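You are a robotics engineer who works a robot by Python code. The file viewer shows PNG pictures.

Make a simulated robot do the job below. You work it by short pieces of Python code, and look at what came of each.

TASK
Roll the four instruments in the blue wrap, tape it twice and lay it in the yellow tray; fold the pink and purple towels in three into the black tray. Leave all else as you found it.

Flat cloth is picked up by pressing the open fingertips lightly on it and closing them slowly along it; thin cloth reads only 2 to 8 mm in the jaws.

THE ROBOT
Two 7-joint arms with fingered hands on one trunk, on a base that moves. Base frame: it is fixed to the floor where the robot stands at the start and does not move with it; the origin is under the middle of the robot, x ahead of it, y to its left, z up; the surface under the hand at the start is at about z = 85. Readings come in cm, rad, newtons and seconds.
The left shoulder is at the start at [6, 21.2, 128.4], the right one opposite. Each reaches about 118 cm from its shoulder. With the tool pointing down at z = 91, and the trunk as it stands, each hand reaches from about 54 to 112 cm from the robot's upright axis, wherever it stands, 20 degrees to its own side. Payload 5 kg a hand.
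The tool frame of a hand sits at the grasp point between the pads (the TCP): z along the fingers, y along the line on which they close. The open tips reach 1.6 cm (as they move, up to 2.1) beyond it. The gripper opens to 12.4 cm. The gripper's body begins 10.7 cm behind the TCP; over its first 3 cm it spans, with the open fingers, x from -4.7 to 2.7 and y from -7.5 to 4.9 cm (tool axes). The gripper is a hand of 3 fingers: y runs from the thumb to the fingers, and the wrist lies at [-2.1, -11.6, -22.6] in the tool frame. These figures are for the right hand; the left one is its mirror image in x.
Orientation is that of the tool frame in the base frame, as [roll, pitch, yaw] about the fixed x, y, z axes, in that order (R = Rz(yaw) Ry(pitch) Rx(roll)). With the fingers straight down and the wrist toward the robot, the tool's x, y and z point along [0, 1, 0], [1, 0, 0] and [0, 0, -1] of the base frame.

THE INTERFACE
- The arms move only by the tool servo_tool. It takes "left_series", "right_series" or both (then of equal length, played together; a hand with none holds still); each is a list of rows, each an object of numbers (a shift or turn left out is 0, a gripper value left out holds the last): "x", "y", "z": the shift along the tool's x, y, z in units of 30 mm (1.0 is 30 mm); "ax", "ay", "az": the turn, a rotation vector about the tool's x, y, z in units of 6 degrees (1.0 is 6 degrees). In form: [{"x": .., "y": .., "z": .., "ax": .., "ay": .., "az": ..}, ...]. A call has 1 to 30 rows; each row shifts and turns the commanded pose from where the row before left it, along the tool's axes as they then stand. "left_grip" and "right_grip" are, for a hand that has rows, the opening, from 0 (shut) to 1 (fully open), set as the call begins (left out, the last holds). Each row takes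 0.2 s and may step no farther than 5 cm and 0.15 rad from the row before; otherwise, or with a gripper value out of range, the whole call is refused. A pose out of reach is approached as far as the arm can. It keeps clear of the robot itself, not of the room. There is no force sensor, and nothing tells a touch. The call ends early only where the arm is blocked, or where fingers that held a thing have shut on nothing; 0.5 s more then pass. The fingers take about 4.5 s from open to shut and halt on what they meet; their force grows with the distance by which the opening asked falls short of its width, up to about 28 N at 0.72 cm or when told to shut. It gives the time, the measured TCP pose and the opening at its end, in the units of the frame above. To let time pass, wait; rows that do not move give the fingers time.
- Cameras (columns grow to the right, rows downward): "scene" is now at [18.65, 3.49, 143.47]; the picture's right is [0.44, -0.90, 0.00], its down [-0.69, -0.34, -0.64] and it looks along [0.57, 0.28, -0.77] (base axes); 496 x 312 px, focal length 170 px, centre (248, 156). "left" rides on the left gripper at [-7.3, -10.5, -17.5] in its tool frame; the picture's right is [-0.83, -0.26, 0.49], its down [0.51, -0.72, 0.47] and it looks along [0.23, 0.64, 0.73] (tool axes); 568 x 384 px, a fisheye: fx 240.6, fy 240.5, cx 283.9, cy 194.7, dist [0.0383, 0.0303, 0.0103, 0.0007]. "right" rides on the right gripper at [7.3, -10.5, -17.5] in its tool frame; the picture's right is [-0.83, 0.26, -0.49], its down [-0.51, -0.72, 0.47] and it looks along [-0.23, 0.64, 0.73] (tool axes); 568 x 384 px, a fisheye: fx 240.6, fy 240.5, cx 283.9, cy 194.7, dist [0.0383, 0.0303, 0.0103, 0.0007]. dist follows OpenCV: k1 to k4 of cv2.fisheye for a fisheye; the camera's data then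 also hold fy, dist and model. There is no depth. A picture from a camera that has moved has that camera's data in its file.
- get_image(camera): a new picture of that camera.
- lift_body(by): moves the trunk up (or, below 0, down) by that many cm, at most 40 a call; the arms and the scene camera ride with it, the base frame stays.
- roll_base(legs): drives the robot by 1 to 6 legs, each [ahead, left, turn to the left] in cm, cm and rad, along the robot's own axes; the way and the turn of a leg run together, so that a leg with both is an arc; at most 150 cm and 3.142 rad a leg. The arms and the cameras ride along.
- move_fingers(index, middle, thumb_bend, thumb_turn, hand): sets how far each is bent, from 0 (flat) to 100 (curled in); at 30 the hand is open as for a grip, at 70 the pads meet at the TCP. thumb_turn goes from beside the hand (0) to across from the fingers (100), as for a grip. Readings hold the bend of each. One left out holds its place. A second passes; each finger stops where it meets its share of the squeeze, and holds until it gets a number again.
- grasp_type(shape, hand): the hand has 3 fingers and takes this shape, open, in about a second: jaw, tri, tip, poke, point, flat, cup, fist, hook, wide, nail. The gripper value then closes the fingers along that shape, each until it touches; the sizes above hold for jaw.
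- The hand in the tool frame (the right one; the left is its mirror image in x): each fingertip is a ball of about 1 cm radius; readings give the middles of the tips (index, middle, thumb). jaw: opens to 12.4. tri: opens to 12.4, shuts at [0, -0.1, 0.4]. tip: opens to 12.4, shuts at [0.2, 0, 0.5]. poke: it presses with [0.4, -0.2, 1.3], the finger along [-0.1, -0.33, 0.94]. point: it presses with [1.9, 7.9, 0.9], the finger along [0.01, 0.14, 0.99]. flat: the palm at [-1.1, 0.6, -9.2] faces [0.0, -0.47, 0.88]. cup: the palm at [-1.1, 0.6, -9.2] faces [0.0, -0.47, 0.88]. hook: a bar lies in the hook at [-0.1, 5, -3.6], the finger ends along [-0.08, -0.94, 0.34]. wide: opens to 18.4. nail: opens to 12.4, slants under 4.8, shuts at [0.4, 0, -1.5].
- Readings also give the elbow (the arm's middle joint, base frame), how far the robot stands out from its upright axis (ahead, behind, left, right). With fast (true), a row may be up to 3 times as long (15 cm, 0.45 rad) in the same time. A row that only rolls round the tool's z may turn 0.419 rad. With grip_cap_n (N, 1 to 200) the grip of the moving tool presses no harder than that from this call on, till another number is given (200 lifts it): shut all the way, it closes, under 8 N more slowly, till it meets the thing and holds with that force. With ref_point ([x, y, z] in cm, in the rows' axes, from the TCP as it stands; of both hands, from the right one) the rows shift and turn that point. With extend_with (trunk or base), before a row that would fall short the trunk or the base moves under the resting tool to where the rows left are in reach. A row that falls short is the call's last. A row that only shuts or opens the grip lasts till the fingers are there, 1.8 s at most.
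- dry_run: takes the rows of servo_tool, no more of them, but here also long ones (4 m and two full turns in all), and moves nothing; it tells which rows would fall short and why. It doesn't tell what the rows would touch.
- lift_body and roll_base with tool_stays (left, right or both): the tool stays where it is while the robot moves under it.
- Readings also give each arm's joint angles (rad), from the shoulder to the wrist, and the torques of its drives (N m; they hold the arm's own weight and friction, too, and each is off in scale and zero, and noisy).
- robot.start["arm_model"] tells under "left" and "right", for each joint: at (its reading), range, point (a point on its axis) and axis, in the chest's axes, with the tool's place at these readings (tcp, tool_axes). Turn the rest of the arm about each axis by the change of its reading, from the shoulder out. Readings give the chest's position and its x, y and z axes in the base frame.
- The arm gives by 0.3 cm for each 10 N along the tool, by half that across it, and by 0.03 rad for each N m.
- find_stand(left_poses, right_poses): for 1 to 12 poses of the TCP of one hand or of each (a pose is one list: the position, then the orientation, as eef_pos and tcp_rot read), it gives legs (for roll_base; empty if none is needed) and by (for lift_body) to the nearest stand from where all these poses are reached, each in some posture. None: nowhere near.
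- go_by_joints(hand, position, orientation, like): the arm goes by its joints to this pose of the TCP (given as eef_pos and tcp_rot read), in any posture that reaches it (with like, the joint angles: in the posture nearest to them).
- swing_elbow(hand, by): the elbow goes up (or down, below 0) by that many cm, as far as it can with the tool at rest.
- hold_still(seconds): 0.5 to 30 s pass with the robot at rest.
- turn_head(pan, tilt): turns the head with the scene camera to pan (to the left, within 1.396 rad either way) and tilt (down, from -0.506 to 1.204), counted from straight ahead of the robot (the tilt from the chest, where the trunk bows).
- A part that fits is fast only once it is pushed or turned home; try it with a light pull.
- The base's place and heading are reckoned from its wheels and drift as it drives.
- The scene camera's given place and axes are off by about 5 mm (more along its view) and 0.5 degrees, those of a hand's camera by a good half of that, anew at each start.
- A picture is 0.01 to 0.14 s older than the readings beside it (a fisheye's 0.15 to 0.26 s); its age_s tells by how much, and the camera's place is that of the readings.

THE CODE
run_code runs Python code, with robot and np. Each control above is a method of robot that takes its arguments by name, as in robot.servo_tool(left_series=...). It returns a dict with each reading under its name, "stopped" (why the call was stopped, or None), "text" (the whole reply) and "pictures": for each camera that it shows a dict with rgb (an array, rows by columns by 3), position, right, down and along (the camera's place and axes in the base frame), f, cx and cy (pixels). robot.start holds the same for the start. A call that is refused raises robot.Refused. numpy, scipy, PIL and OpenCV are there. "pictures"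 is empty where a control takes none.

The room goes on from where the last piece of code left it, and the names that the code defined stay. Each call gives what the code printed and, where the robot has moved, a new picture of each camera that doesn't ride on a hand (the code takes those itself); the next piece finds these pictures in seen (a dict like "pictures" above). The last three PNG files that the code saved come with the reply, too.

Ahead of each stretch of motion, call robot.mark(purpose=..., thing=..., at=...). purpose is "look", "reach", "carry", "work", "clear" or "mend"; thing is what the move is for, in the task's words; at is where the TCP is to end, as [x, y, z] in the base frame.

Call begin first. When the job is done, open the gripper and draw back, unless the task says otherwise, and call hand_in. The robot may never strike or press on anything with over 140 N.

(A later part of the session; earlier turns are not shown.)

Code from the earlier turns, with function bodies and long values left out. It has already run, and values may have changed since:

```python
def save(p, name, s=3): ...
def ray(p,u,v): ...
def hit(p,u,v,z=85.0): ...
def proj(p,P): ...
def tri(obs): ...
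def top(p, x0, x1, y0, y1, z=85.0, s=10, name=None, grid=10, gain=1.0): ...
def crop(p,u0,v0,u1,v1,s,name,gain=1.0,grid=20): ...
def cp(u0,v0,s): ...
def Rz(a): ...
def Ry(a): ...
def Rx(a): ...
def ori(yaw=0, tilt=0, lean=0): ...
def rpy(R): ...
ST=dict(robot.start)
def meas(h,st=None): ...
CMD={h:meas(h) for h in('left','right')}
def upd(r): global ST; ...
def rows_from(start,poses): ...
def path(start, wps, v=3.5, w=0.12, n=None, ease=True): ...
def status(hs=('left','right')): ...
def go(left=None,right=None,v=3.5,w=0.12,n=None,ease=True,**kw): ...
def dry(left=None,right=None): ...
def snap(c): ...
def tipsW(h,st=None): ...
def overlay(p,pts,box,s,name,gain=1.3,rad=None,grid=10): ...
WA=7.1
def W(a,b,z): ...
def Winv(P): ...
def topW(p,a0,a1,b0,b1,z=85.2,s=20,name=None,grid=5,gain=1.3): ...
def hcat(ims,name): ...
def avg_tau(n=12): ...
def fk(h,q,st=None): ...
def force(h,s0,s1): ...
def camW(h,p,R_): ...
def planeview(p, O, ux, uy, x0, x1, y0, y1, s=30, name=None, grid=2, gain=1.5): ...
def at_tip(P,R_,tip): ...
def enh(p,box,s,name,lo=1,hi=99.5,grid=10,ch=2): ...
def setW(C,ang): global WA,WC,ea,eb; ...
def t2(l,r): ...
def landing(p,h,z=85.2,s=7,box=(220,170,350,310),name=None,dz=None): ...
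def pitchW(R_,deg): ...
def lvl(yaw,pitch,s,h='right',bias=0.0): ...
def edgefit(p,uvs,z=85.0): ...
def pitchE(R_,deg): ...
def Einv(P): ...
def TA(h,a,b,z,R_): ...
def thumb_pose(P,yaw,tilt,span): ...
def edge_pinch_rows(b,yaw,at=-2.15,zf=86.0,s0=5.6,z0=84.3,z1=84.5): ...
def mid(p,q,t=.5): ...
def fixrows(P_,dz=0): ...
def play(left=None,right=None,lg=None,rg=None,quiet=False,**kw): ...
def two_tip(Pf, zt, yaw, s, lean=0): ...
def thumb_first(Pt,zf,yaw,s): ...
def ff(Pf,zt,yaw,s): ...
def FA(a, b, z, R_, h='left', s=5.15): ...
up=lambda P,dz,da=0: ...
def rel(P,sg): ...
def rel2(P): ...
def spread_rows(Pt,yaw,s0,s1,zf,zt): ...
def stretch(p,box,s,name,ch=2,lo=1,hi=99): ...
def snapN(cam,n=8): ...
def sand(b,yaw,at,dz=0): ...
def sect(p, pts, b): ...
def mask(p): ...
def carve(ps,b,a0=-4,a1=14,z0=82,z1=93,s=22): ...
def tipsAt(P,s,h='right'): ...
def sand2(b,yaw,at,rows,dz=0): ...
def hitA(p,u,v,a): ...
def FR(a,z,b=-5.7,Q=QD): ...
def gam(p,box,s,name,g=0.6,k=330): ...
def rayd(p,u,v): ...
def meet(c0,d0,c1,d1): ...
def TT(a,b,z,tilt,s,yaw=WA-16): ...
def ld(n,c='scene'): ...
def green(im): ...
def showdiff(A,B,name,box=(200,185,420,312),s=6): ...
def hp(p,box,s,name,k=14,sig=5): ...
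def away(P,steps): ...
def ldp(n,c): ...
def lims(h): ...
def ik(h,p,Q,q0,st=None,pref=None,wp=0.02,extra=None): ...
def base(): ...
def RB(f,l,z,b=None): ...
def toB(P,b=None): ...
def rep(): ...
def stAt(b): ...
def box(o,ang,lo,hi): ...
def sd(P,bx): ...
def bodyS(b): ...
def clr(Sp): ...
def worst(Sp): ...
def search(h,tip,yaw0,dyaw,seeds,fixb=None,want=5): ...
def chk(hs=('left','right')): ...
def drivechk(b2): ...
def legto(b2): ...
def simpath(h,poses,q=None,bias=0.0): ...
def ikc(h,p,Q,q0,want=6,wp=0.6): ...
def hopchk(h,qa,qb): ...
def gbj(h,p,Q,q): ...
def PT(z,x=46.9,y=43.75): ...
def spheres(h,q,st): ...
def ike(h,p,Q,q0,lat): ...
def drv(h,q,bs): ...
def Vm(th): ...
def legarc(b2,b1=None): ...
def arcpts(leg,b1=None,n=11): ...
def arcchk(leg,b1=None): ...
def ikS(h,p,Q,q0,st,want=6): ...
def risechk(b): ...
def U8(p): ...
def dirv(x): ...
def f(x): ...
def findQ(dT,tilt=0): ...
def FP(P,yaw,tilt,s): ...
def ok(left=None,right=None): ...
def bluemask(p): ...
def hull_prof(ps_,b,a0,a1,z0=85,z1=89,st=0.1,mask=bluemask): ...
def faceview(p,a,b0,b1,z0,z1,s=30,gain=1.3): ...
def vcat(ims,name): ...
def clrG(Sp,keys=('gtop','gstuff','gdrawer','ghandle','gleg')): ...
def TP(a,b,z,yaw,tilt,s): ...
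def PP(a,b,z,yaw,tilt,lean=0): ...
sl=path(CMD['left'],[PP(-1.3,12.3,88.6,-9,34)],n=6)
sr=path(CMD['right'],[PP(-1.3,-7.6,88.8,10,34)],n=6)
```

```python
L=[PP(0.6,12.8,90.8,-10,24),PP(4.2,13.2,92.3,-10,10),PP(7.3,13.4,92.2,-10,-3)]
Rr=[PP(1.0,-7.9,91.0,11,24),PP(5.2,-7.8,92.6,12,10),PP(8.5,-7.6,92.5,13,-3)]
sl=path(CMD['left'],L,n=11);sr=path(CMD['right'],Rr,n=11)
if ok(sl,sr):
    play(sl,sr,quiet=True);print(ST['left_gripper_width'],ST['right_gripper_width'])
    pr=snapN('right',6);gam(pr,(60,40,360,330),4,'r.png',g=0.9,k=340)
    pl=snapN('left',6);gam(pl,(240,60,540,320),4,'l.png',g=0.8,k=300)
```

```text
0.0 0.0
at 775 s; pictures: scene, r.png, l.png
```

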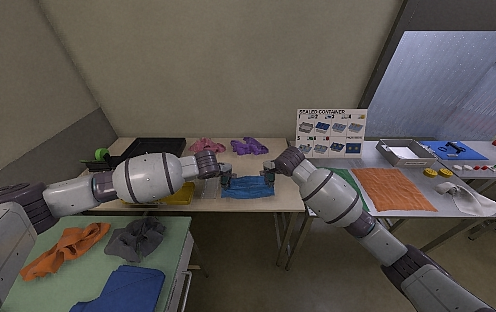

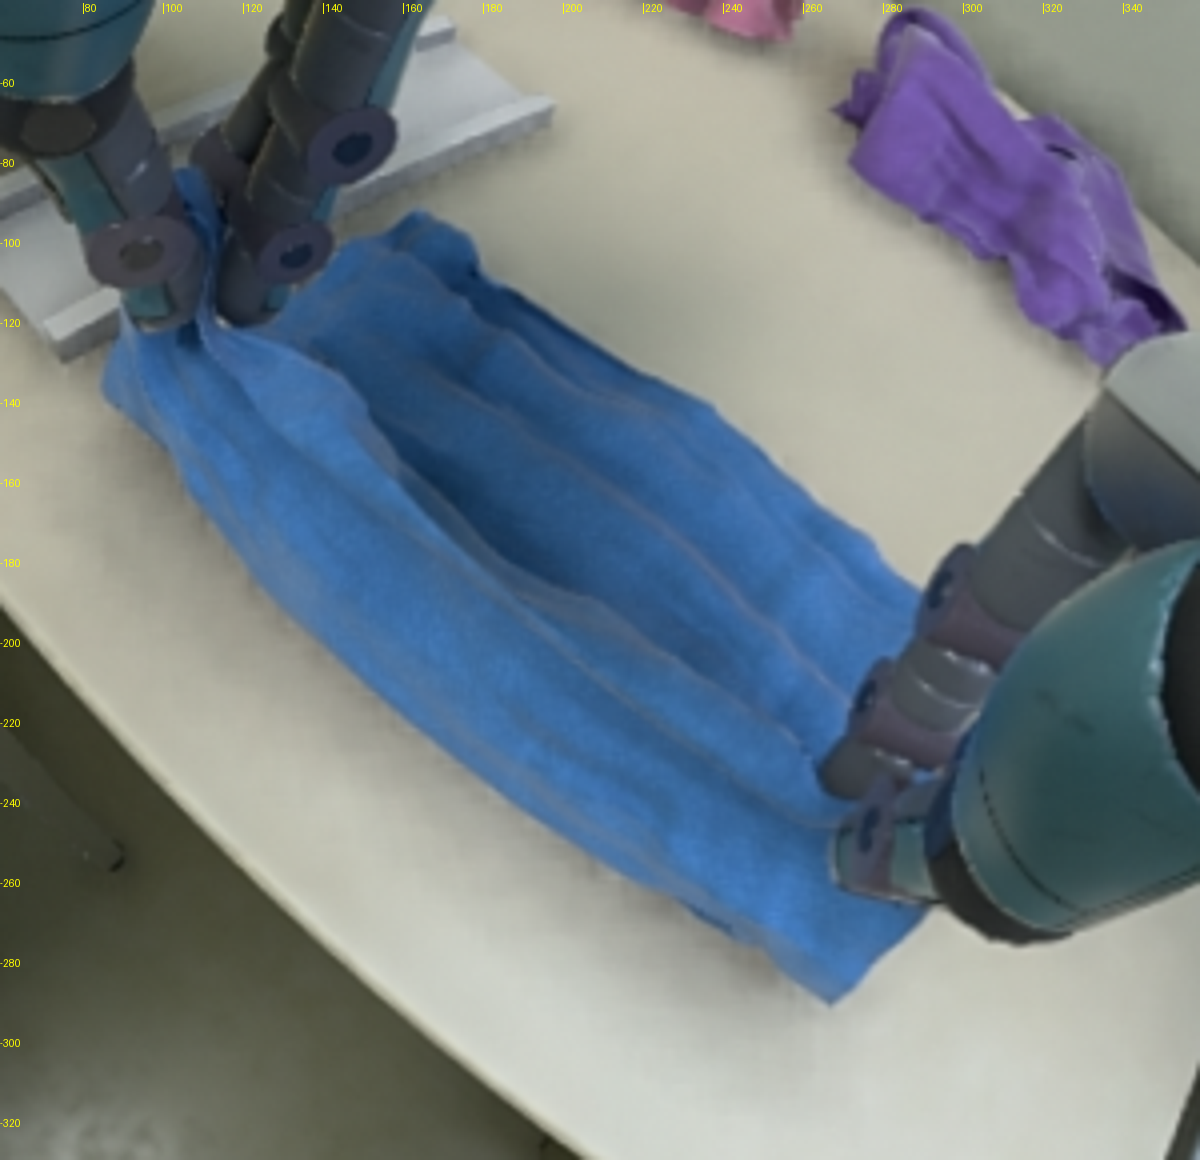

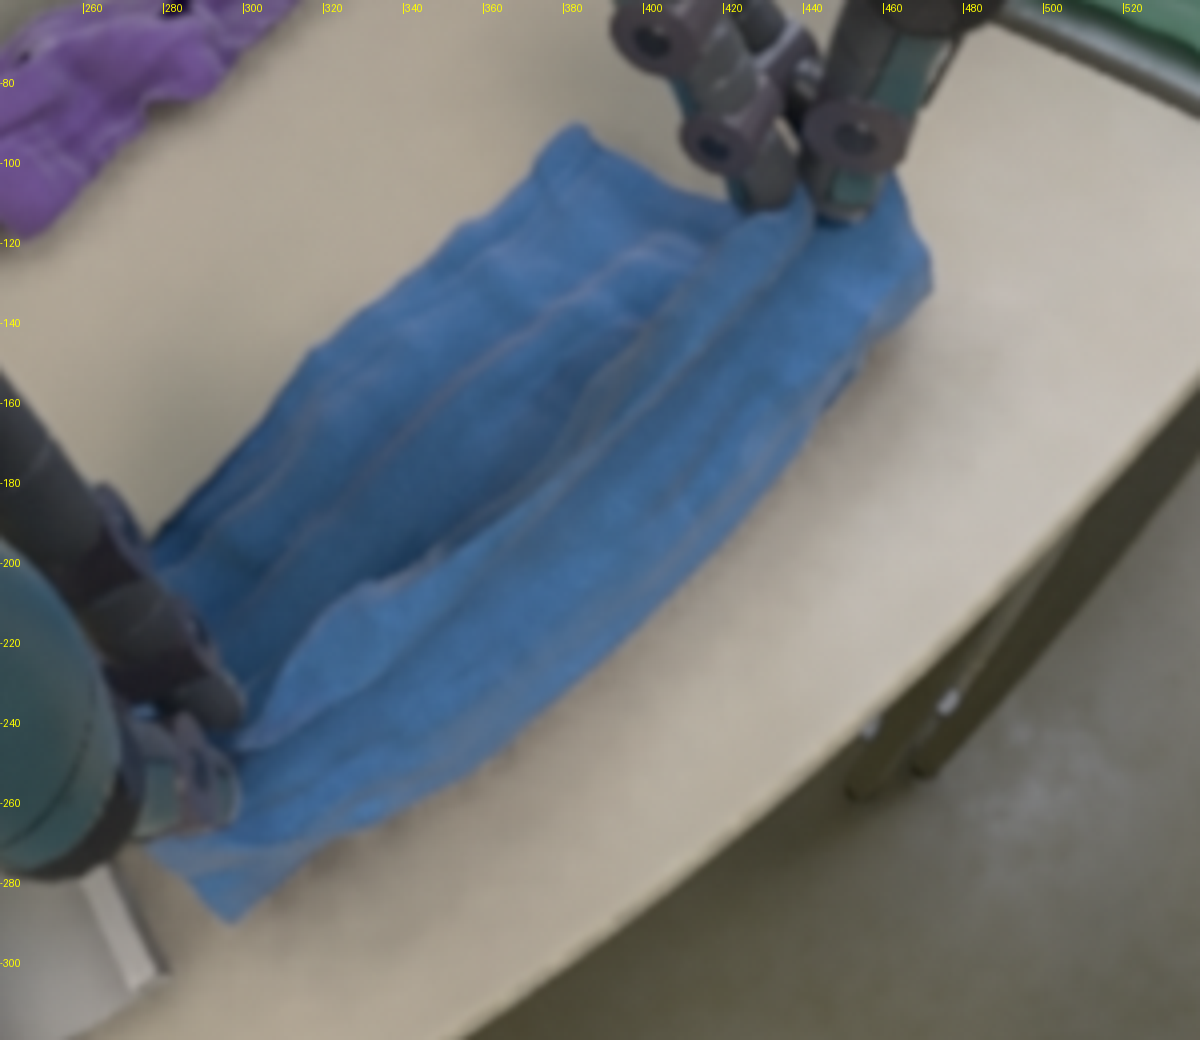

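```python
L=[PP(10.0,13.8,90.9,-10,-15),PP(11.7,13.9,88.6,-10,-26)]
Rr=[PP(11.3,-7.5,91.1,14,-15),PP(13.1,-7.4,88.7,14,-26)]
sl=path(CMD['left'],L,n=8);sr=path(CMD['right'],Rr,n=8)
if ok(sl,sr):
    play(sl,sr,quiet=True);print(ST['left_gripper_width'],ST['right_gripper_width'],ST['left_joint angles'],ST['right_joint angles'])
    pr=snapN('right',6);gam(pr,(60,40,360,330),4,'r.png',g=0.9,k=340)
    pl=snapN('left',6);gam(pl,(240,60,540,340),4,'l.png',g=0.8,k=300)
    hcat([topW(U8(pl),-2,26,-13,20,z=86,s=19,gain=1.4,grid=2),topW(U8(pr),-2,26,-13,20,z=86,s=19,gain=1.2,grid=2)],'a.png')
```

```text
0.0 0.0 [1.276, 0.604, -1.459, 1.508, 1.105, -1.281, 0.757] [0.866, 0.389, -0.756, 1.471, 0.681, -1.632, 0.414]
at 777 s; pictures: scene, r.png, l.png, a.png
```

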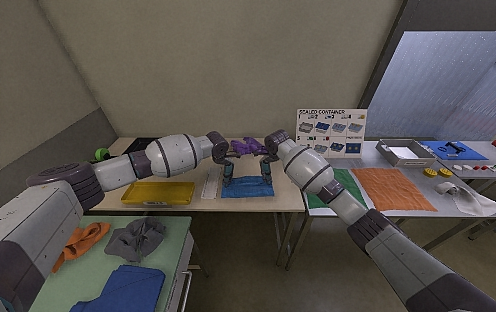

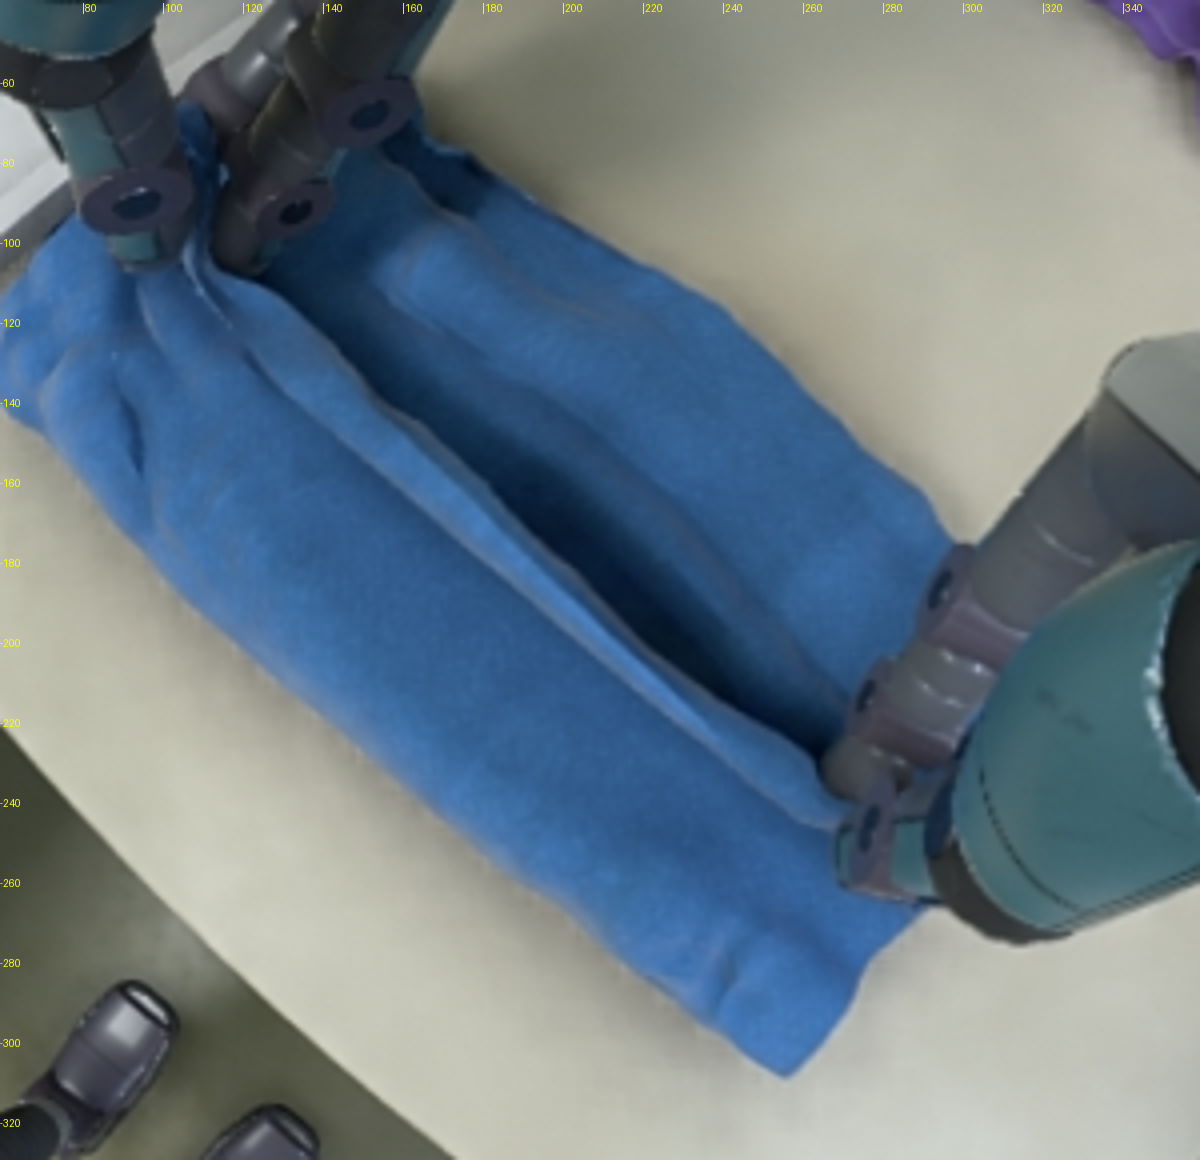

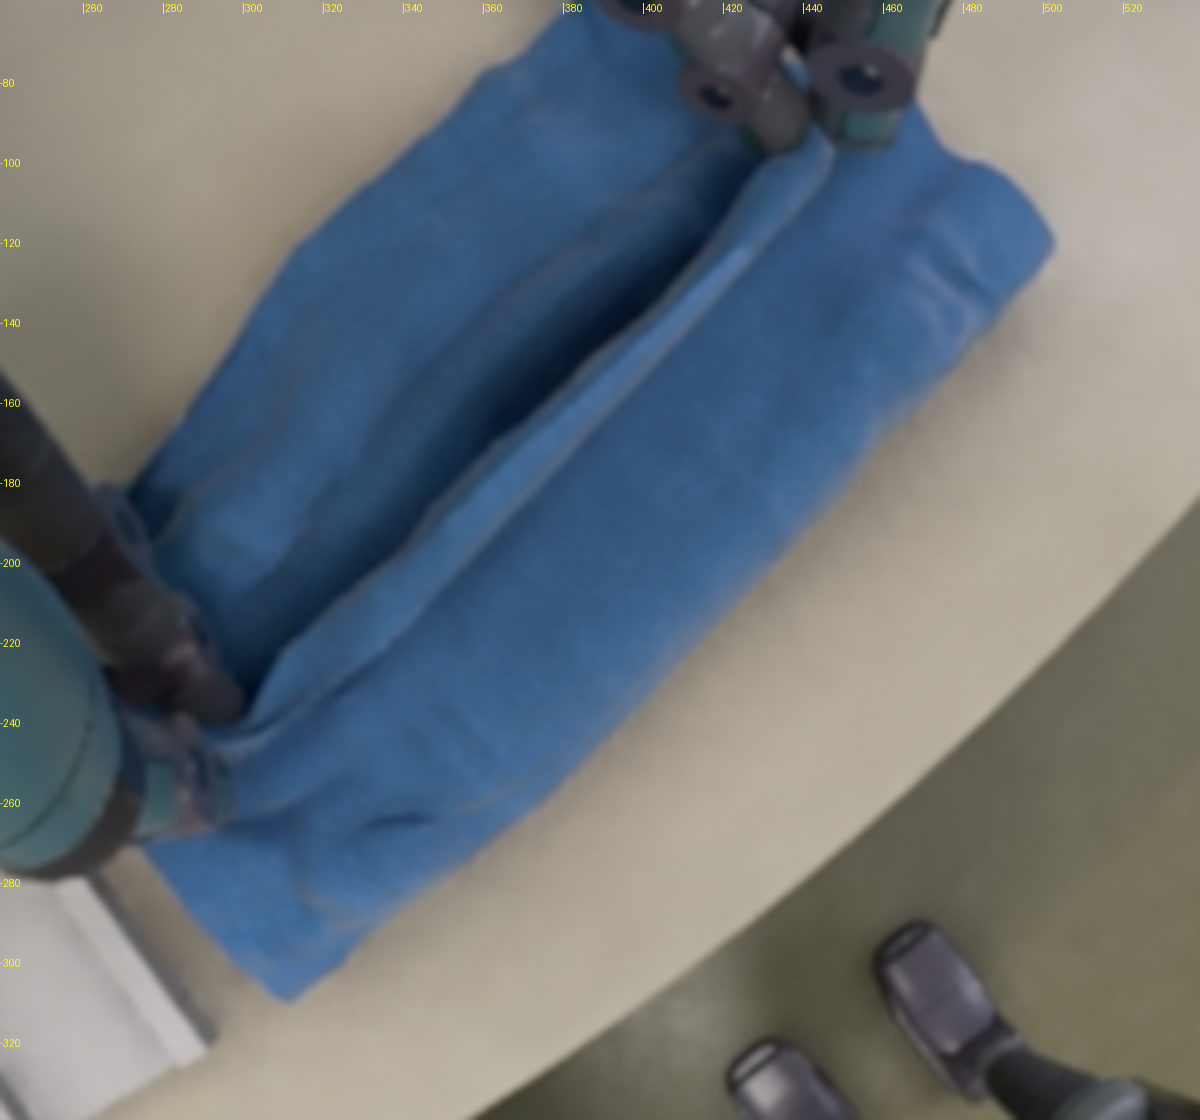

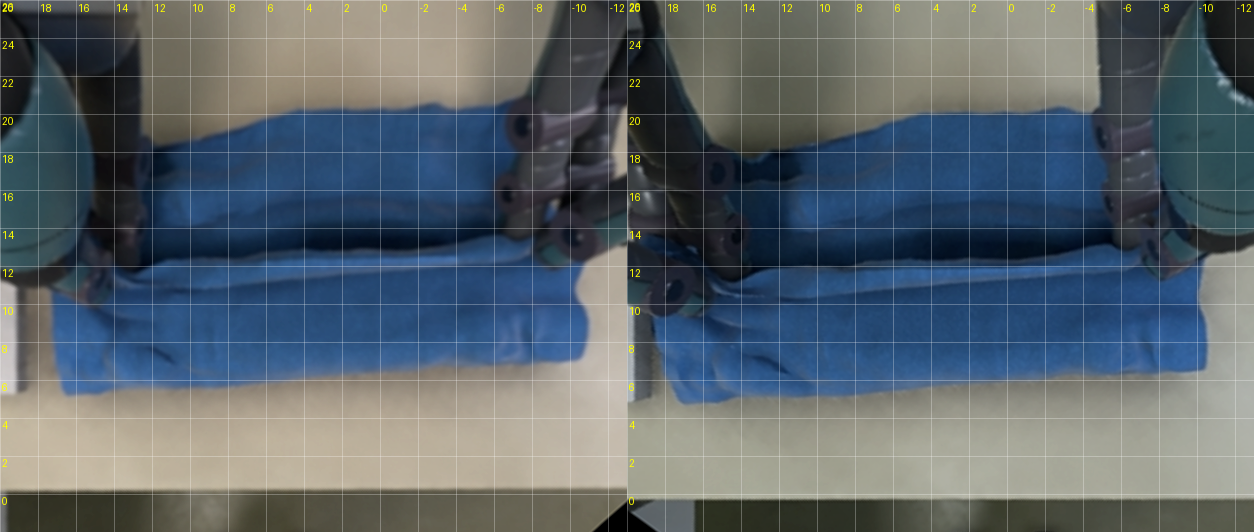

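```python
sl=path(CMD['left'],[PP(11.9,14.0,86.75,-10,-30)],n=4);sr=path(CMD['right'],[PP(13.2,-7.5,86.75,14,-30)],n=4)
if ok(sl,sr):
    s0=dict(ST);play(sl,sr,quiet=True);print(force('left',s0,ST),force('right',s0,ST),Winv(tipsW('left')).round(2),Winv(tipsW('right')).round(2))
    sl=[PP(11.9+0.35*i,14.0,86.75+0.13*i,-10,-30+2*i) for i in range(1,6)];sr=[PP(13.2+0.35*i,-7.5,86.75+0.13*i,14,-30+2*i) for i in range(1,6)]
    play(sl,sr,lg=0.2,rg=0.2,quiet=True)
    robot.mark(purpose='clear',thing='flap of the blue wrap',at=[float(x) for x in W(12,-6,94)])
    sl=path(CMD['left'],[PP(15.8,14.2,87.9,-10,-16),PP(17,15,91,-12,-10),PP(14,21,96,-25,0)],v=2.2);sr=path(CMD['right'],[PP(17.1,-7.5,87.9,14,-16),PP(18,-7.5,91,12,-10),PP(12,-4,94,6,0)],n=len(sl))
    if ok(sl,sr): play(sl,sr,quiet=True)
    pr=snapN('right',8);gam(pr,(60,90,380,350),4,'r.png',g=0.9,k=320)
    pl=snapN('left',8);gam(pl,(240,60,540,340),4,'l.png',g=0.8,k=300)
    hcat([topW(U8(pl),-2,26,-13,20,z=86,s=19,gain=1.4,grid=2),topW(U8(pr),-2,26,-13,20,z=86,s=19,gain=1.2,grid=2)],'a.png')
```

```text
[ 0.1 -1.  -0. ] [-0.1  1.1 -2.4] [[12.72 13.17 85.97]
 [12.57 15.55 86.38]
 [11.47 14.12 87.05]] [[13.62 -6.46 86.13]
 [13.75 -8.99 86.53]
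 [12.58 -7.6  87.05]]
at 782 s; pictures: scene, r.png, l.png, a.png
```

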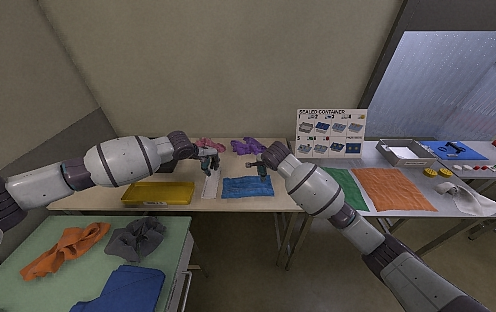

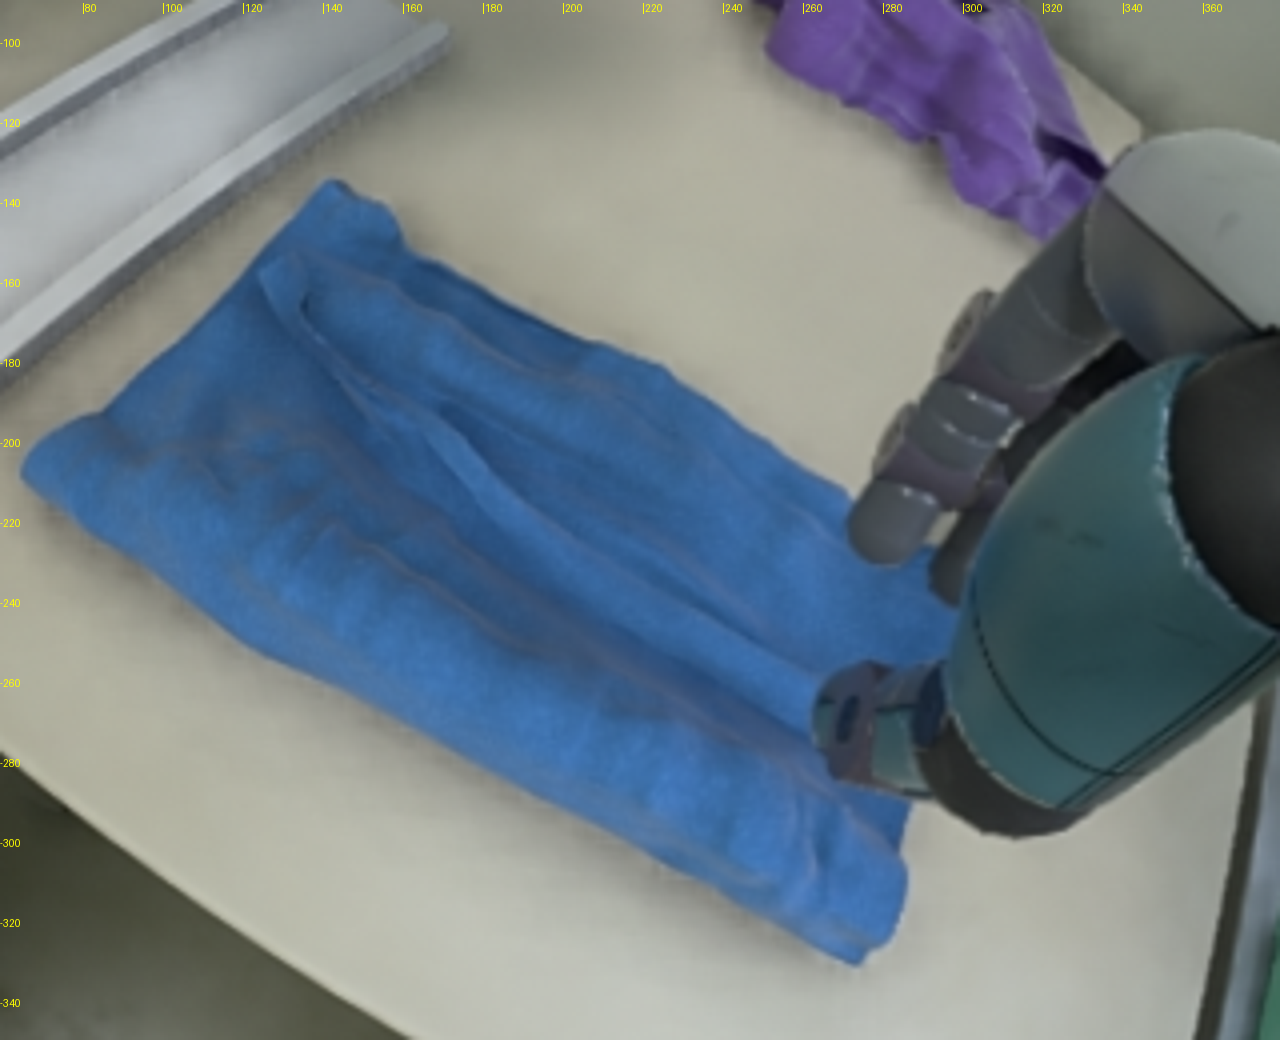

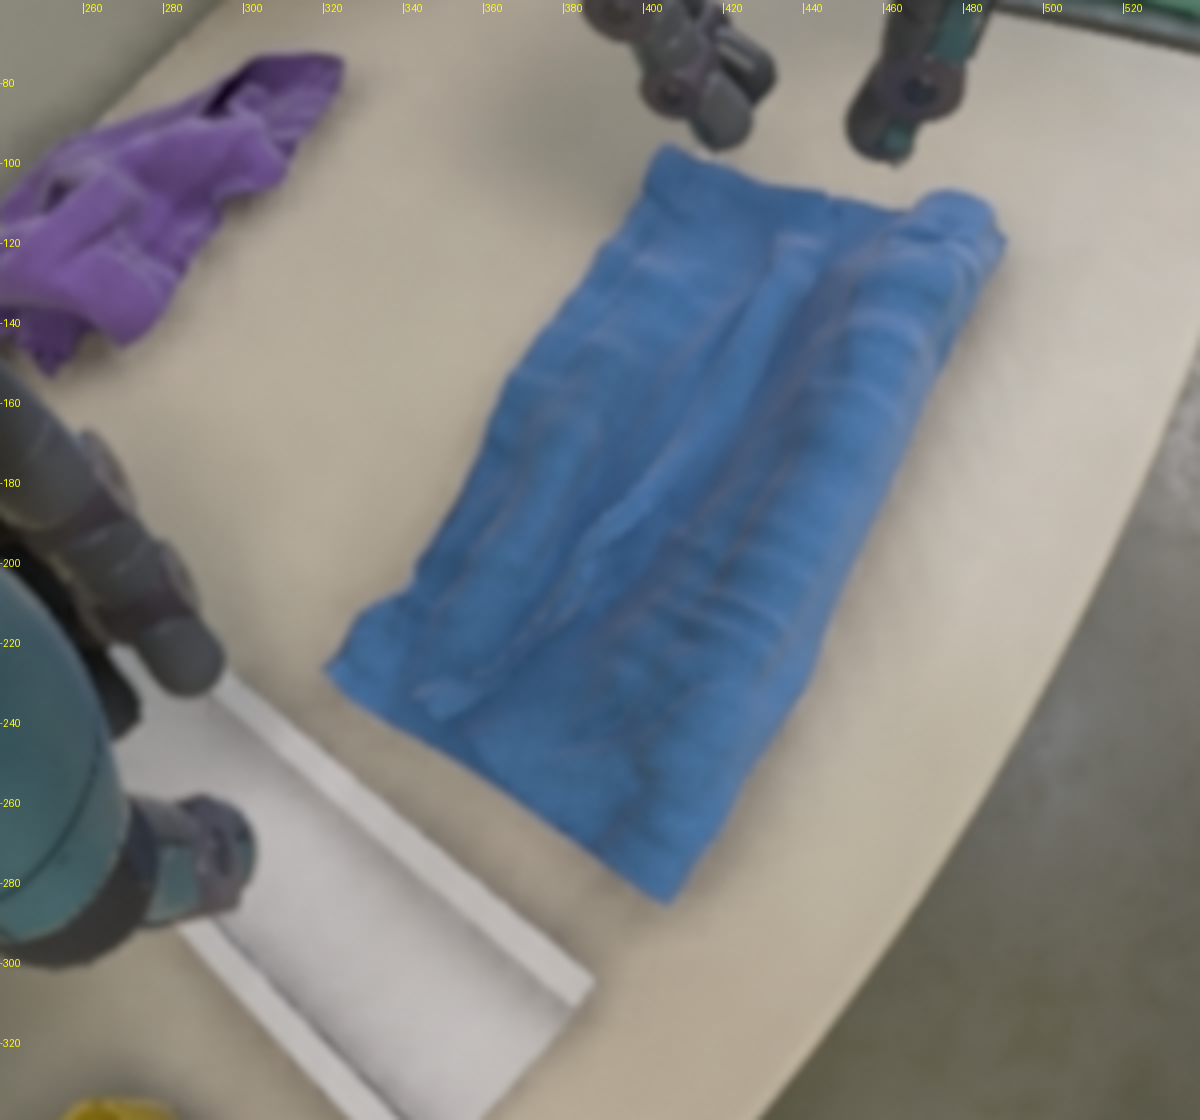

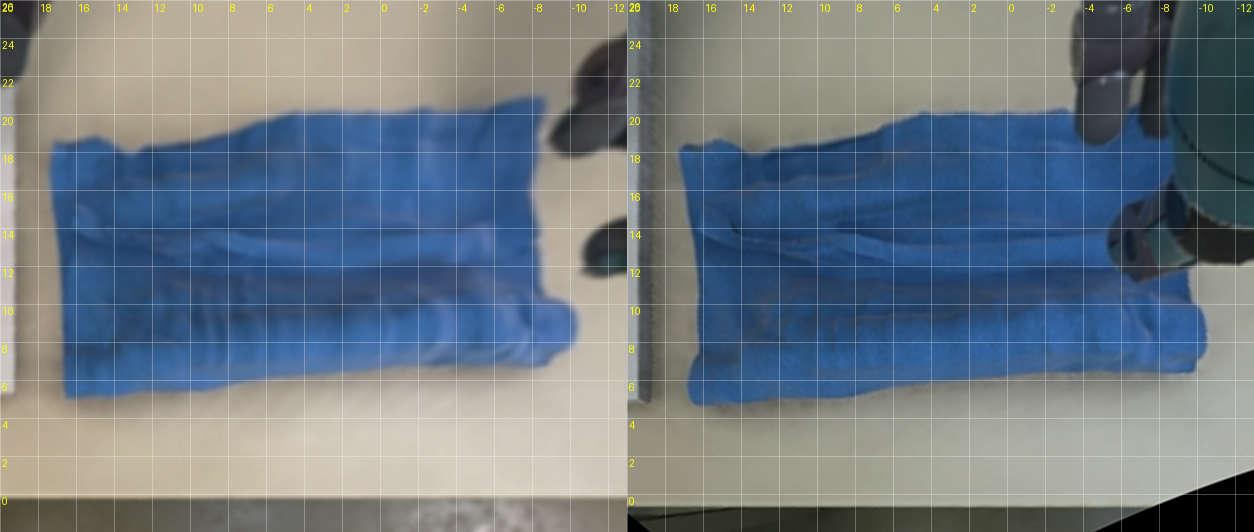

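```python
robot.mark(purpose='work',thing='flap of the blue wrap, drawn snug to the instruments',at=[float(x) for x in W(13,-7.3,86.3)])
PLf=W(16.7,12.7,85.88);PRf=W(17.0,-6.7,85.88)
LA=FP(PLf,WA-8,0.8,4.8);RA=FP(PRf,WA+11,0.8,4.8)
sl=path(CMD['left'],[up(LA,4.5),up(LA,2.0)],v=2.6);sr=path(CMD['right'],[up(RA,4.5),up(RA,2.0)],n=len(sl))
if ok(sl,sr):
    play(sl,sr,lg=0.22,rg=0.22,quiet=True);print(Winv(tipsW('left')).round(2),Winv(tipsW('right')).round(2))
    pr=snapN('right',6);pl=snapN('left',6)
    a=landing(U8(pl),'left',z=85.6,s=5,box=(230,170,370,330));b=landing(U8(pr),'right',z=85.6,s=5,box=(200,170,340,330));hcat([a,b],'l.png')
    gam(pr,(60,60,340,330),4,'r.png',g=0.9,k=320);gam(pl,(260,60,520,330),4,'tmp.png',g=0.8,k=300)
```

```text
[[16.69 11.83 87.81]
 [17.1  14.38 87.79]
 [12.17 13.45 87.9 ]] [[16.8  -5.92 87.81]
 [17.2  -8.15 87.9 ]
 [12.2  -7.57 88.01]]
at 784 s; pictures: scene, l.png, r.png, tmp.png
```

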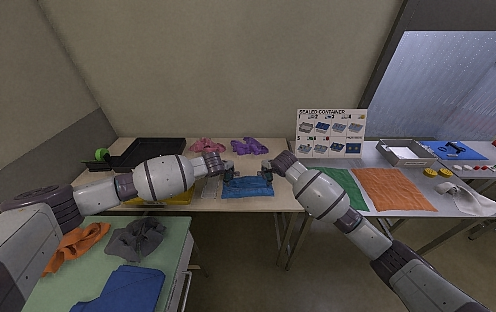

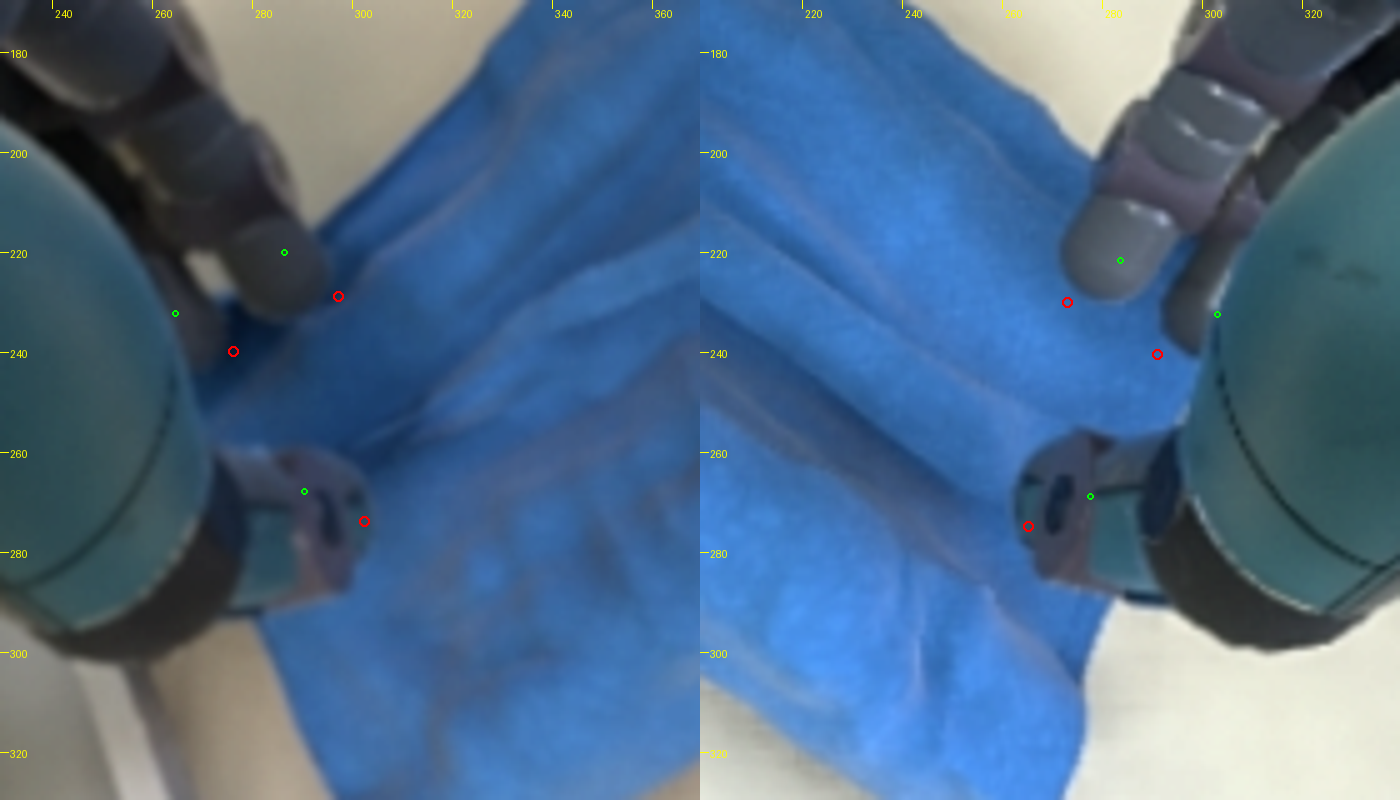

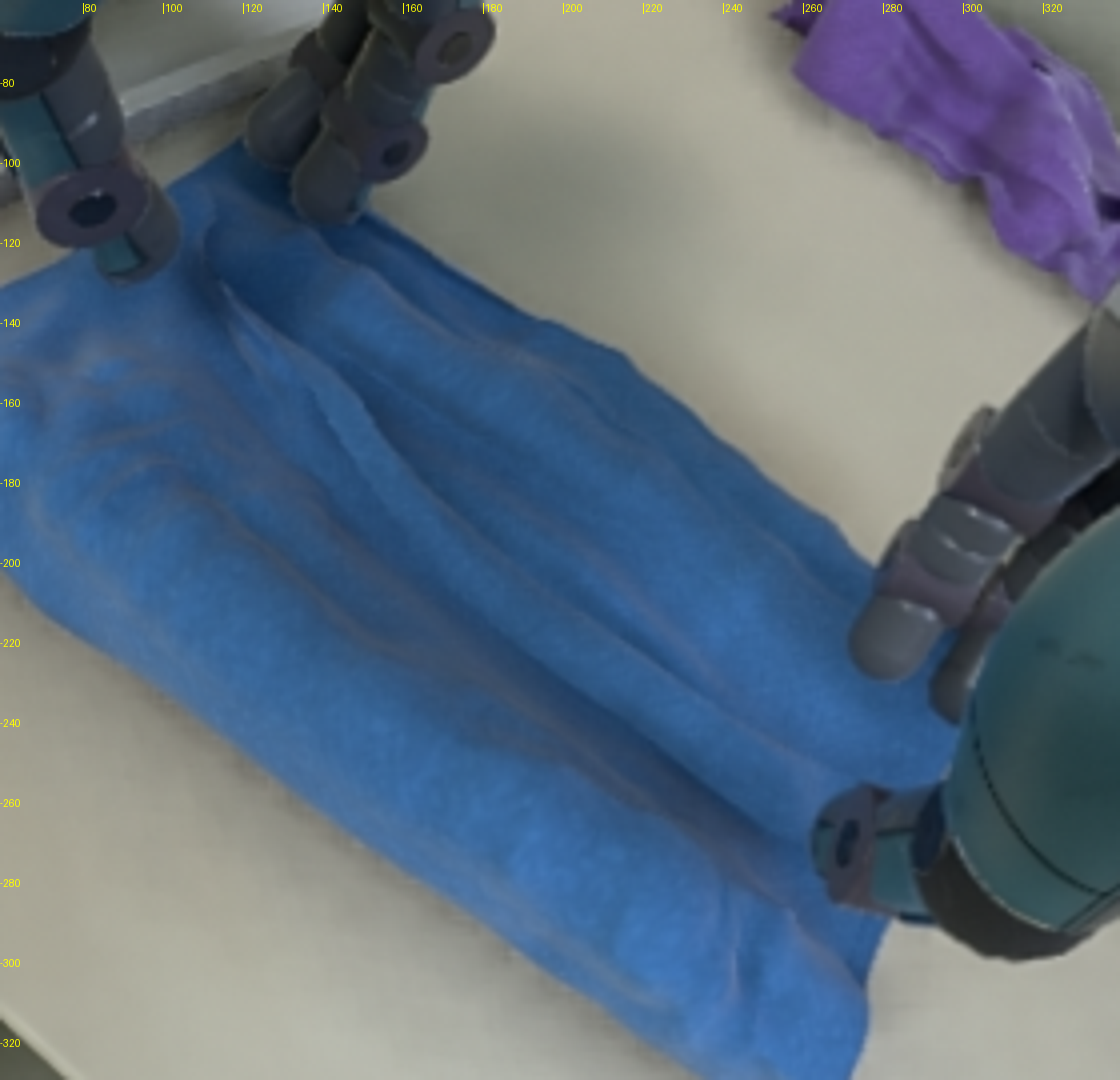

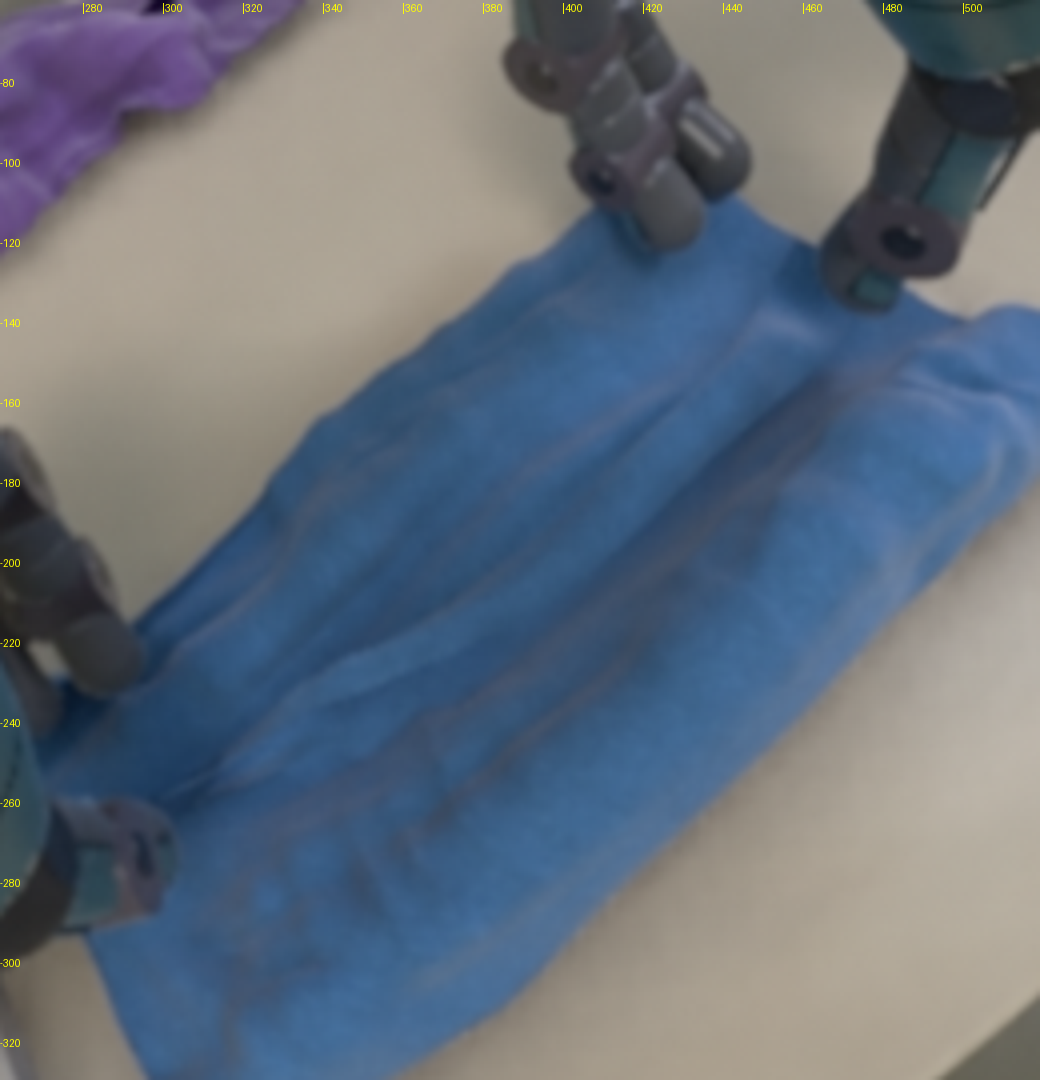

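```python
s0=dict(ST)
play(path(CMD['left'],[LA],v=0.9),path(CMD['right'],[RA],v=0.9),quiet=True);print(force('left',s0,ST),force('right',s0,ST))
sl=[FP(PLf,WA-8,0.8,min(8.2,4.8+0.52*i)) for i in range(1,9)];sr=[FP(PRf,WA+11-0.4*i,0.8,min(8.2,4.8+0.52*i)) for i in range(1,9)]
play(sl,sr,lg=0.496,rg=0.496,quiet=True);print(Winv(tipsW('left')).round(2),Winv(tipsW('right')).round(2))
pr=snapN('right',6);pl=snapN('left',6)
gam(pr,(40,60,340,350),4,'r.png',g=0.9,k=320);gam(pl,(240,60,540,350),4,'l.png',g=0.8,k=300)
hcat([topW(U8(pl),-2,26,-13,20,z=86,s=19,gain=1.4,grid=2),topW(U8(pr),-2,26,-13,20,z=86,s=19,gain=1.2,grid=2)],'a.png')
```

```text
[ 0.6 -1.4  4.1] [ 0.5 -1.   3.8]
[[15.4  11.97 86.09]
 [15.88 14.43 86.07]
 [ 9.92 13.67 86.07]] [[15.67 -6.13 85.95]
 [16.04 -8.35 86.12]
 [ 9.88 -7.61 86.09]]
at 787 s; pictures: scene, r.png, l.png, a.png
```

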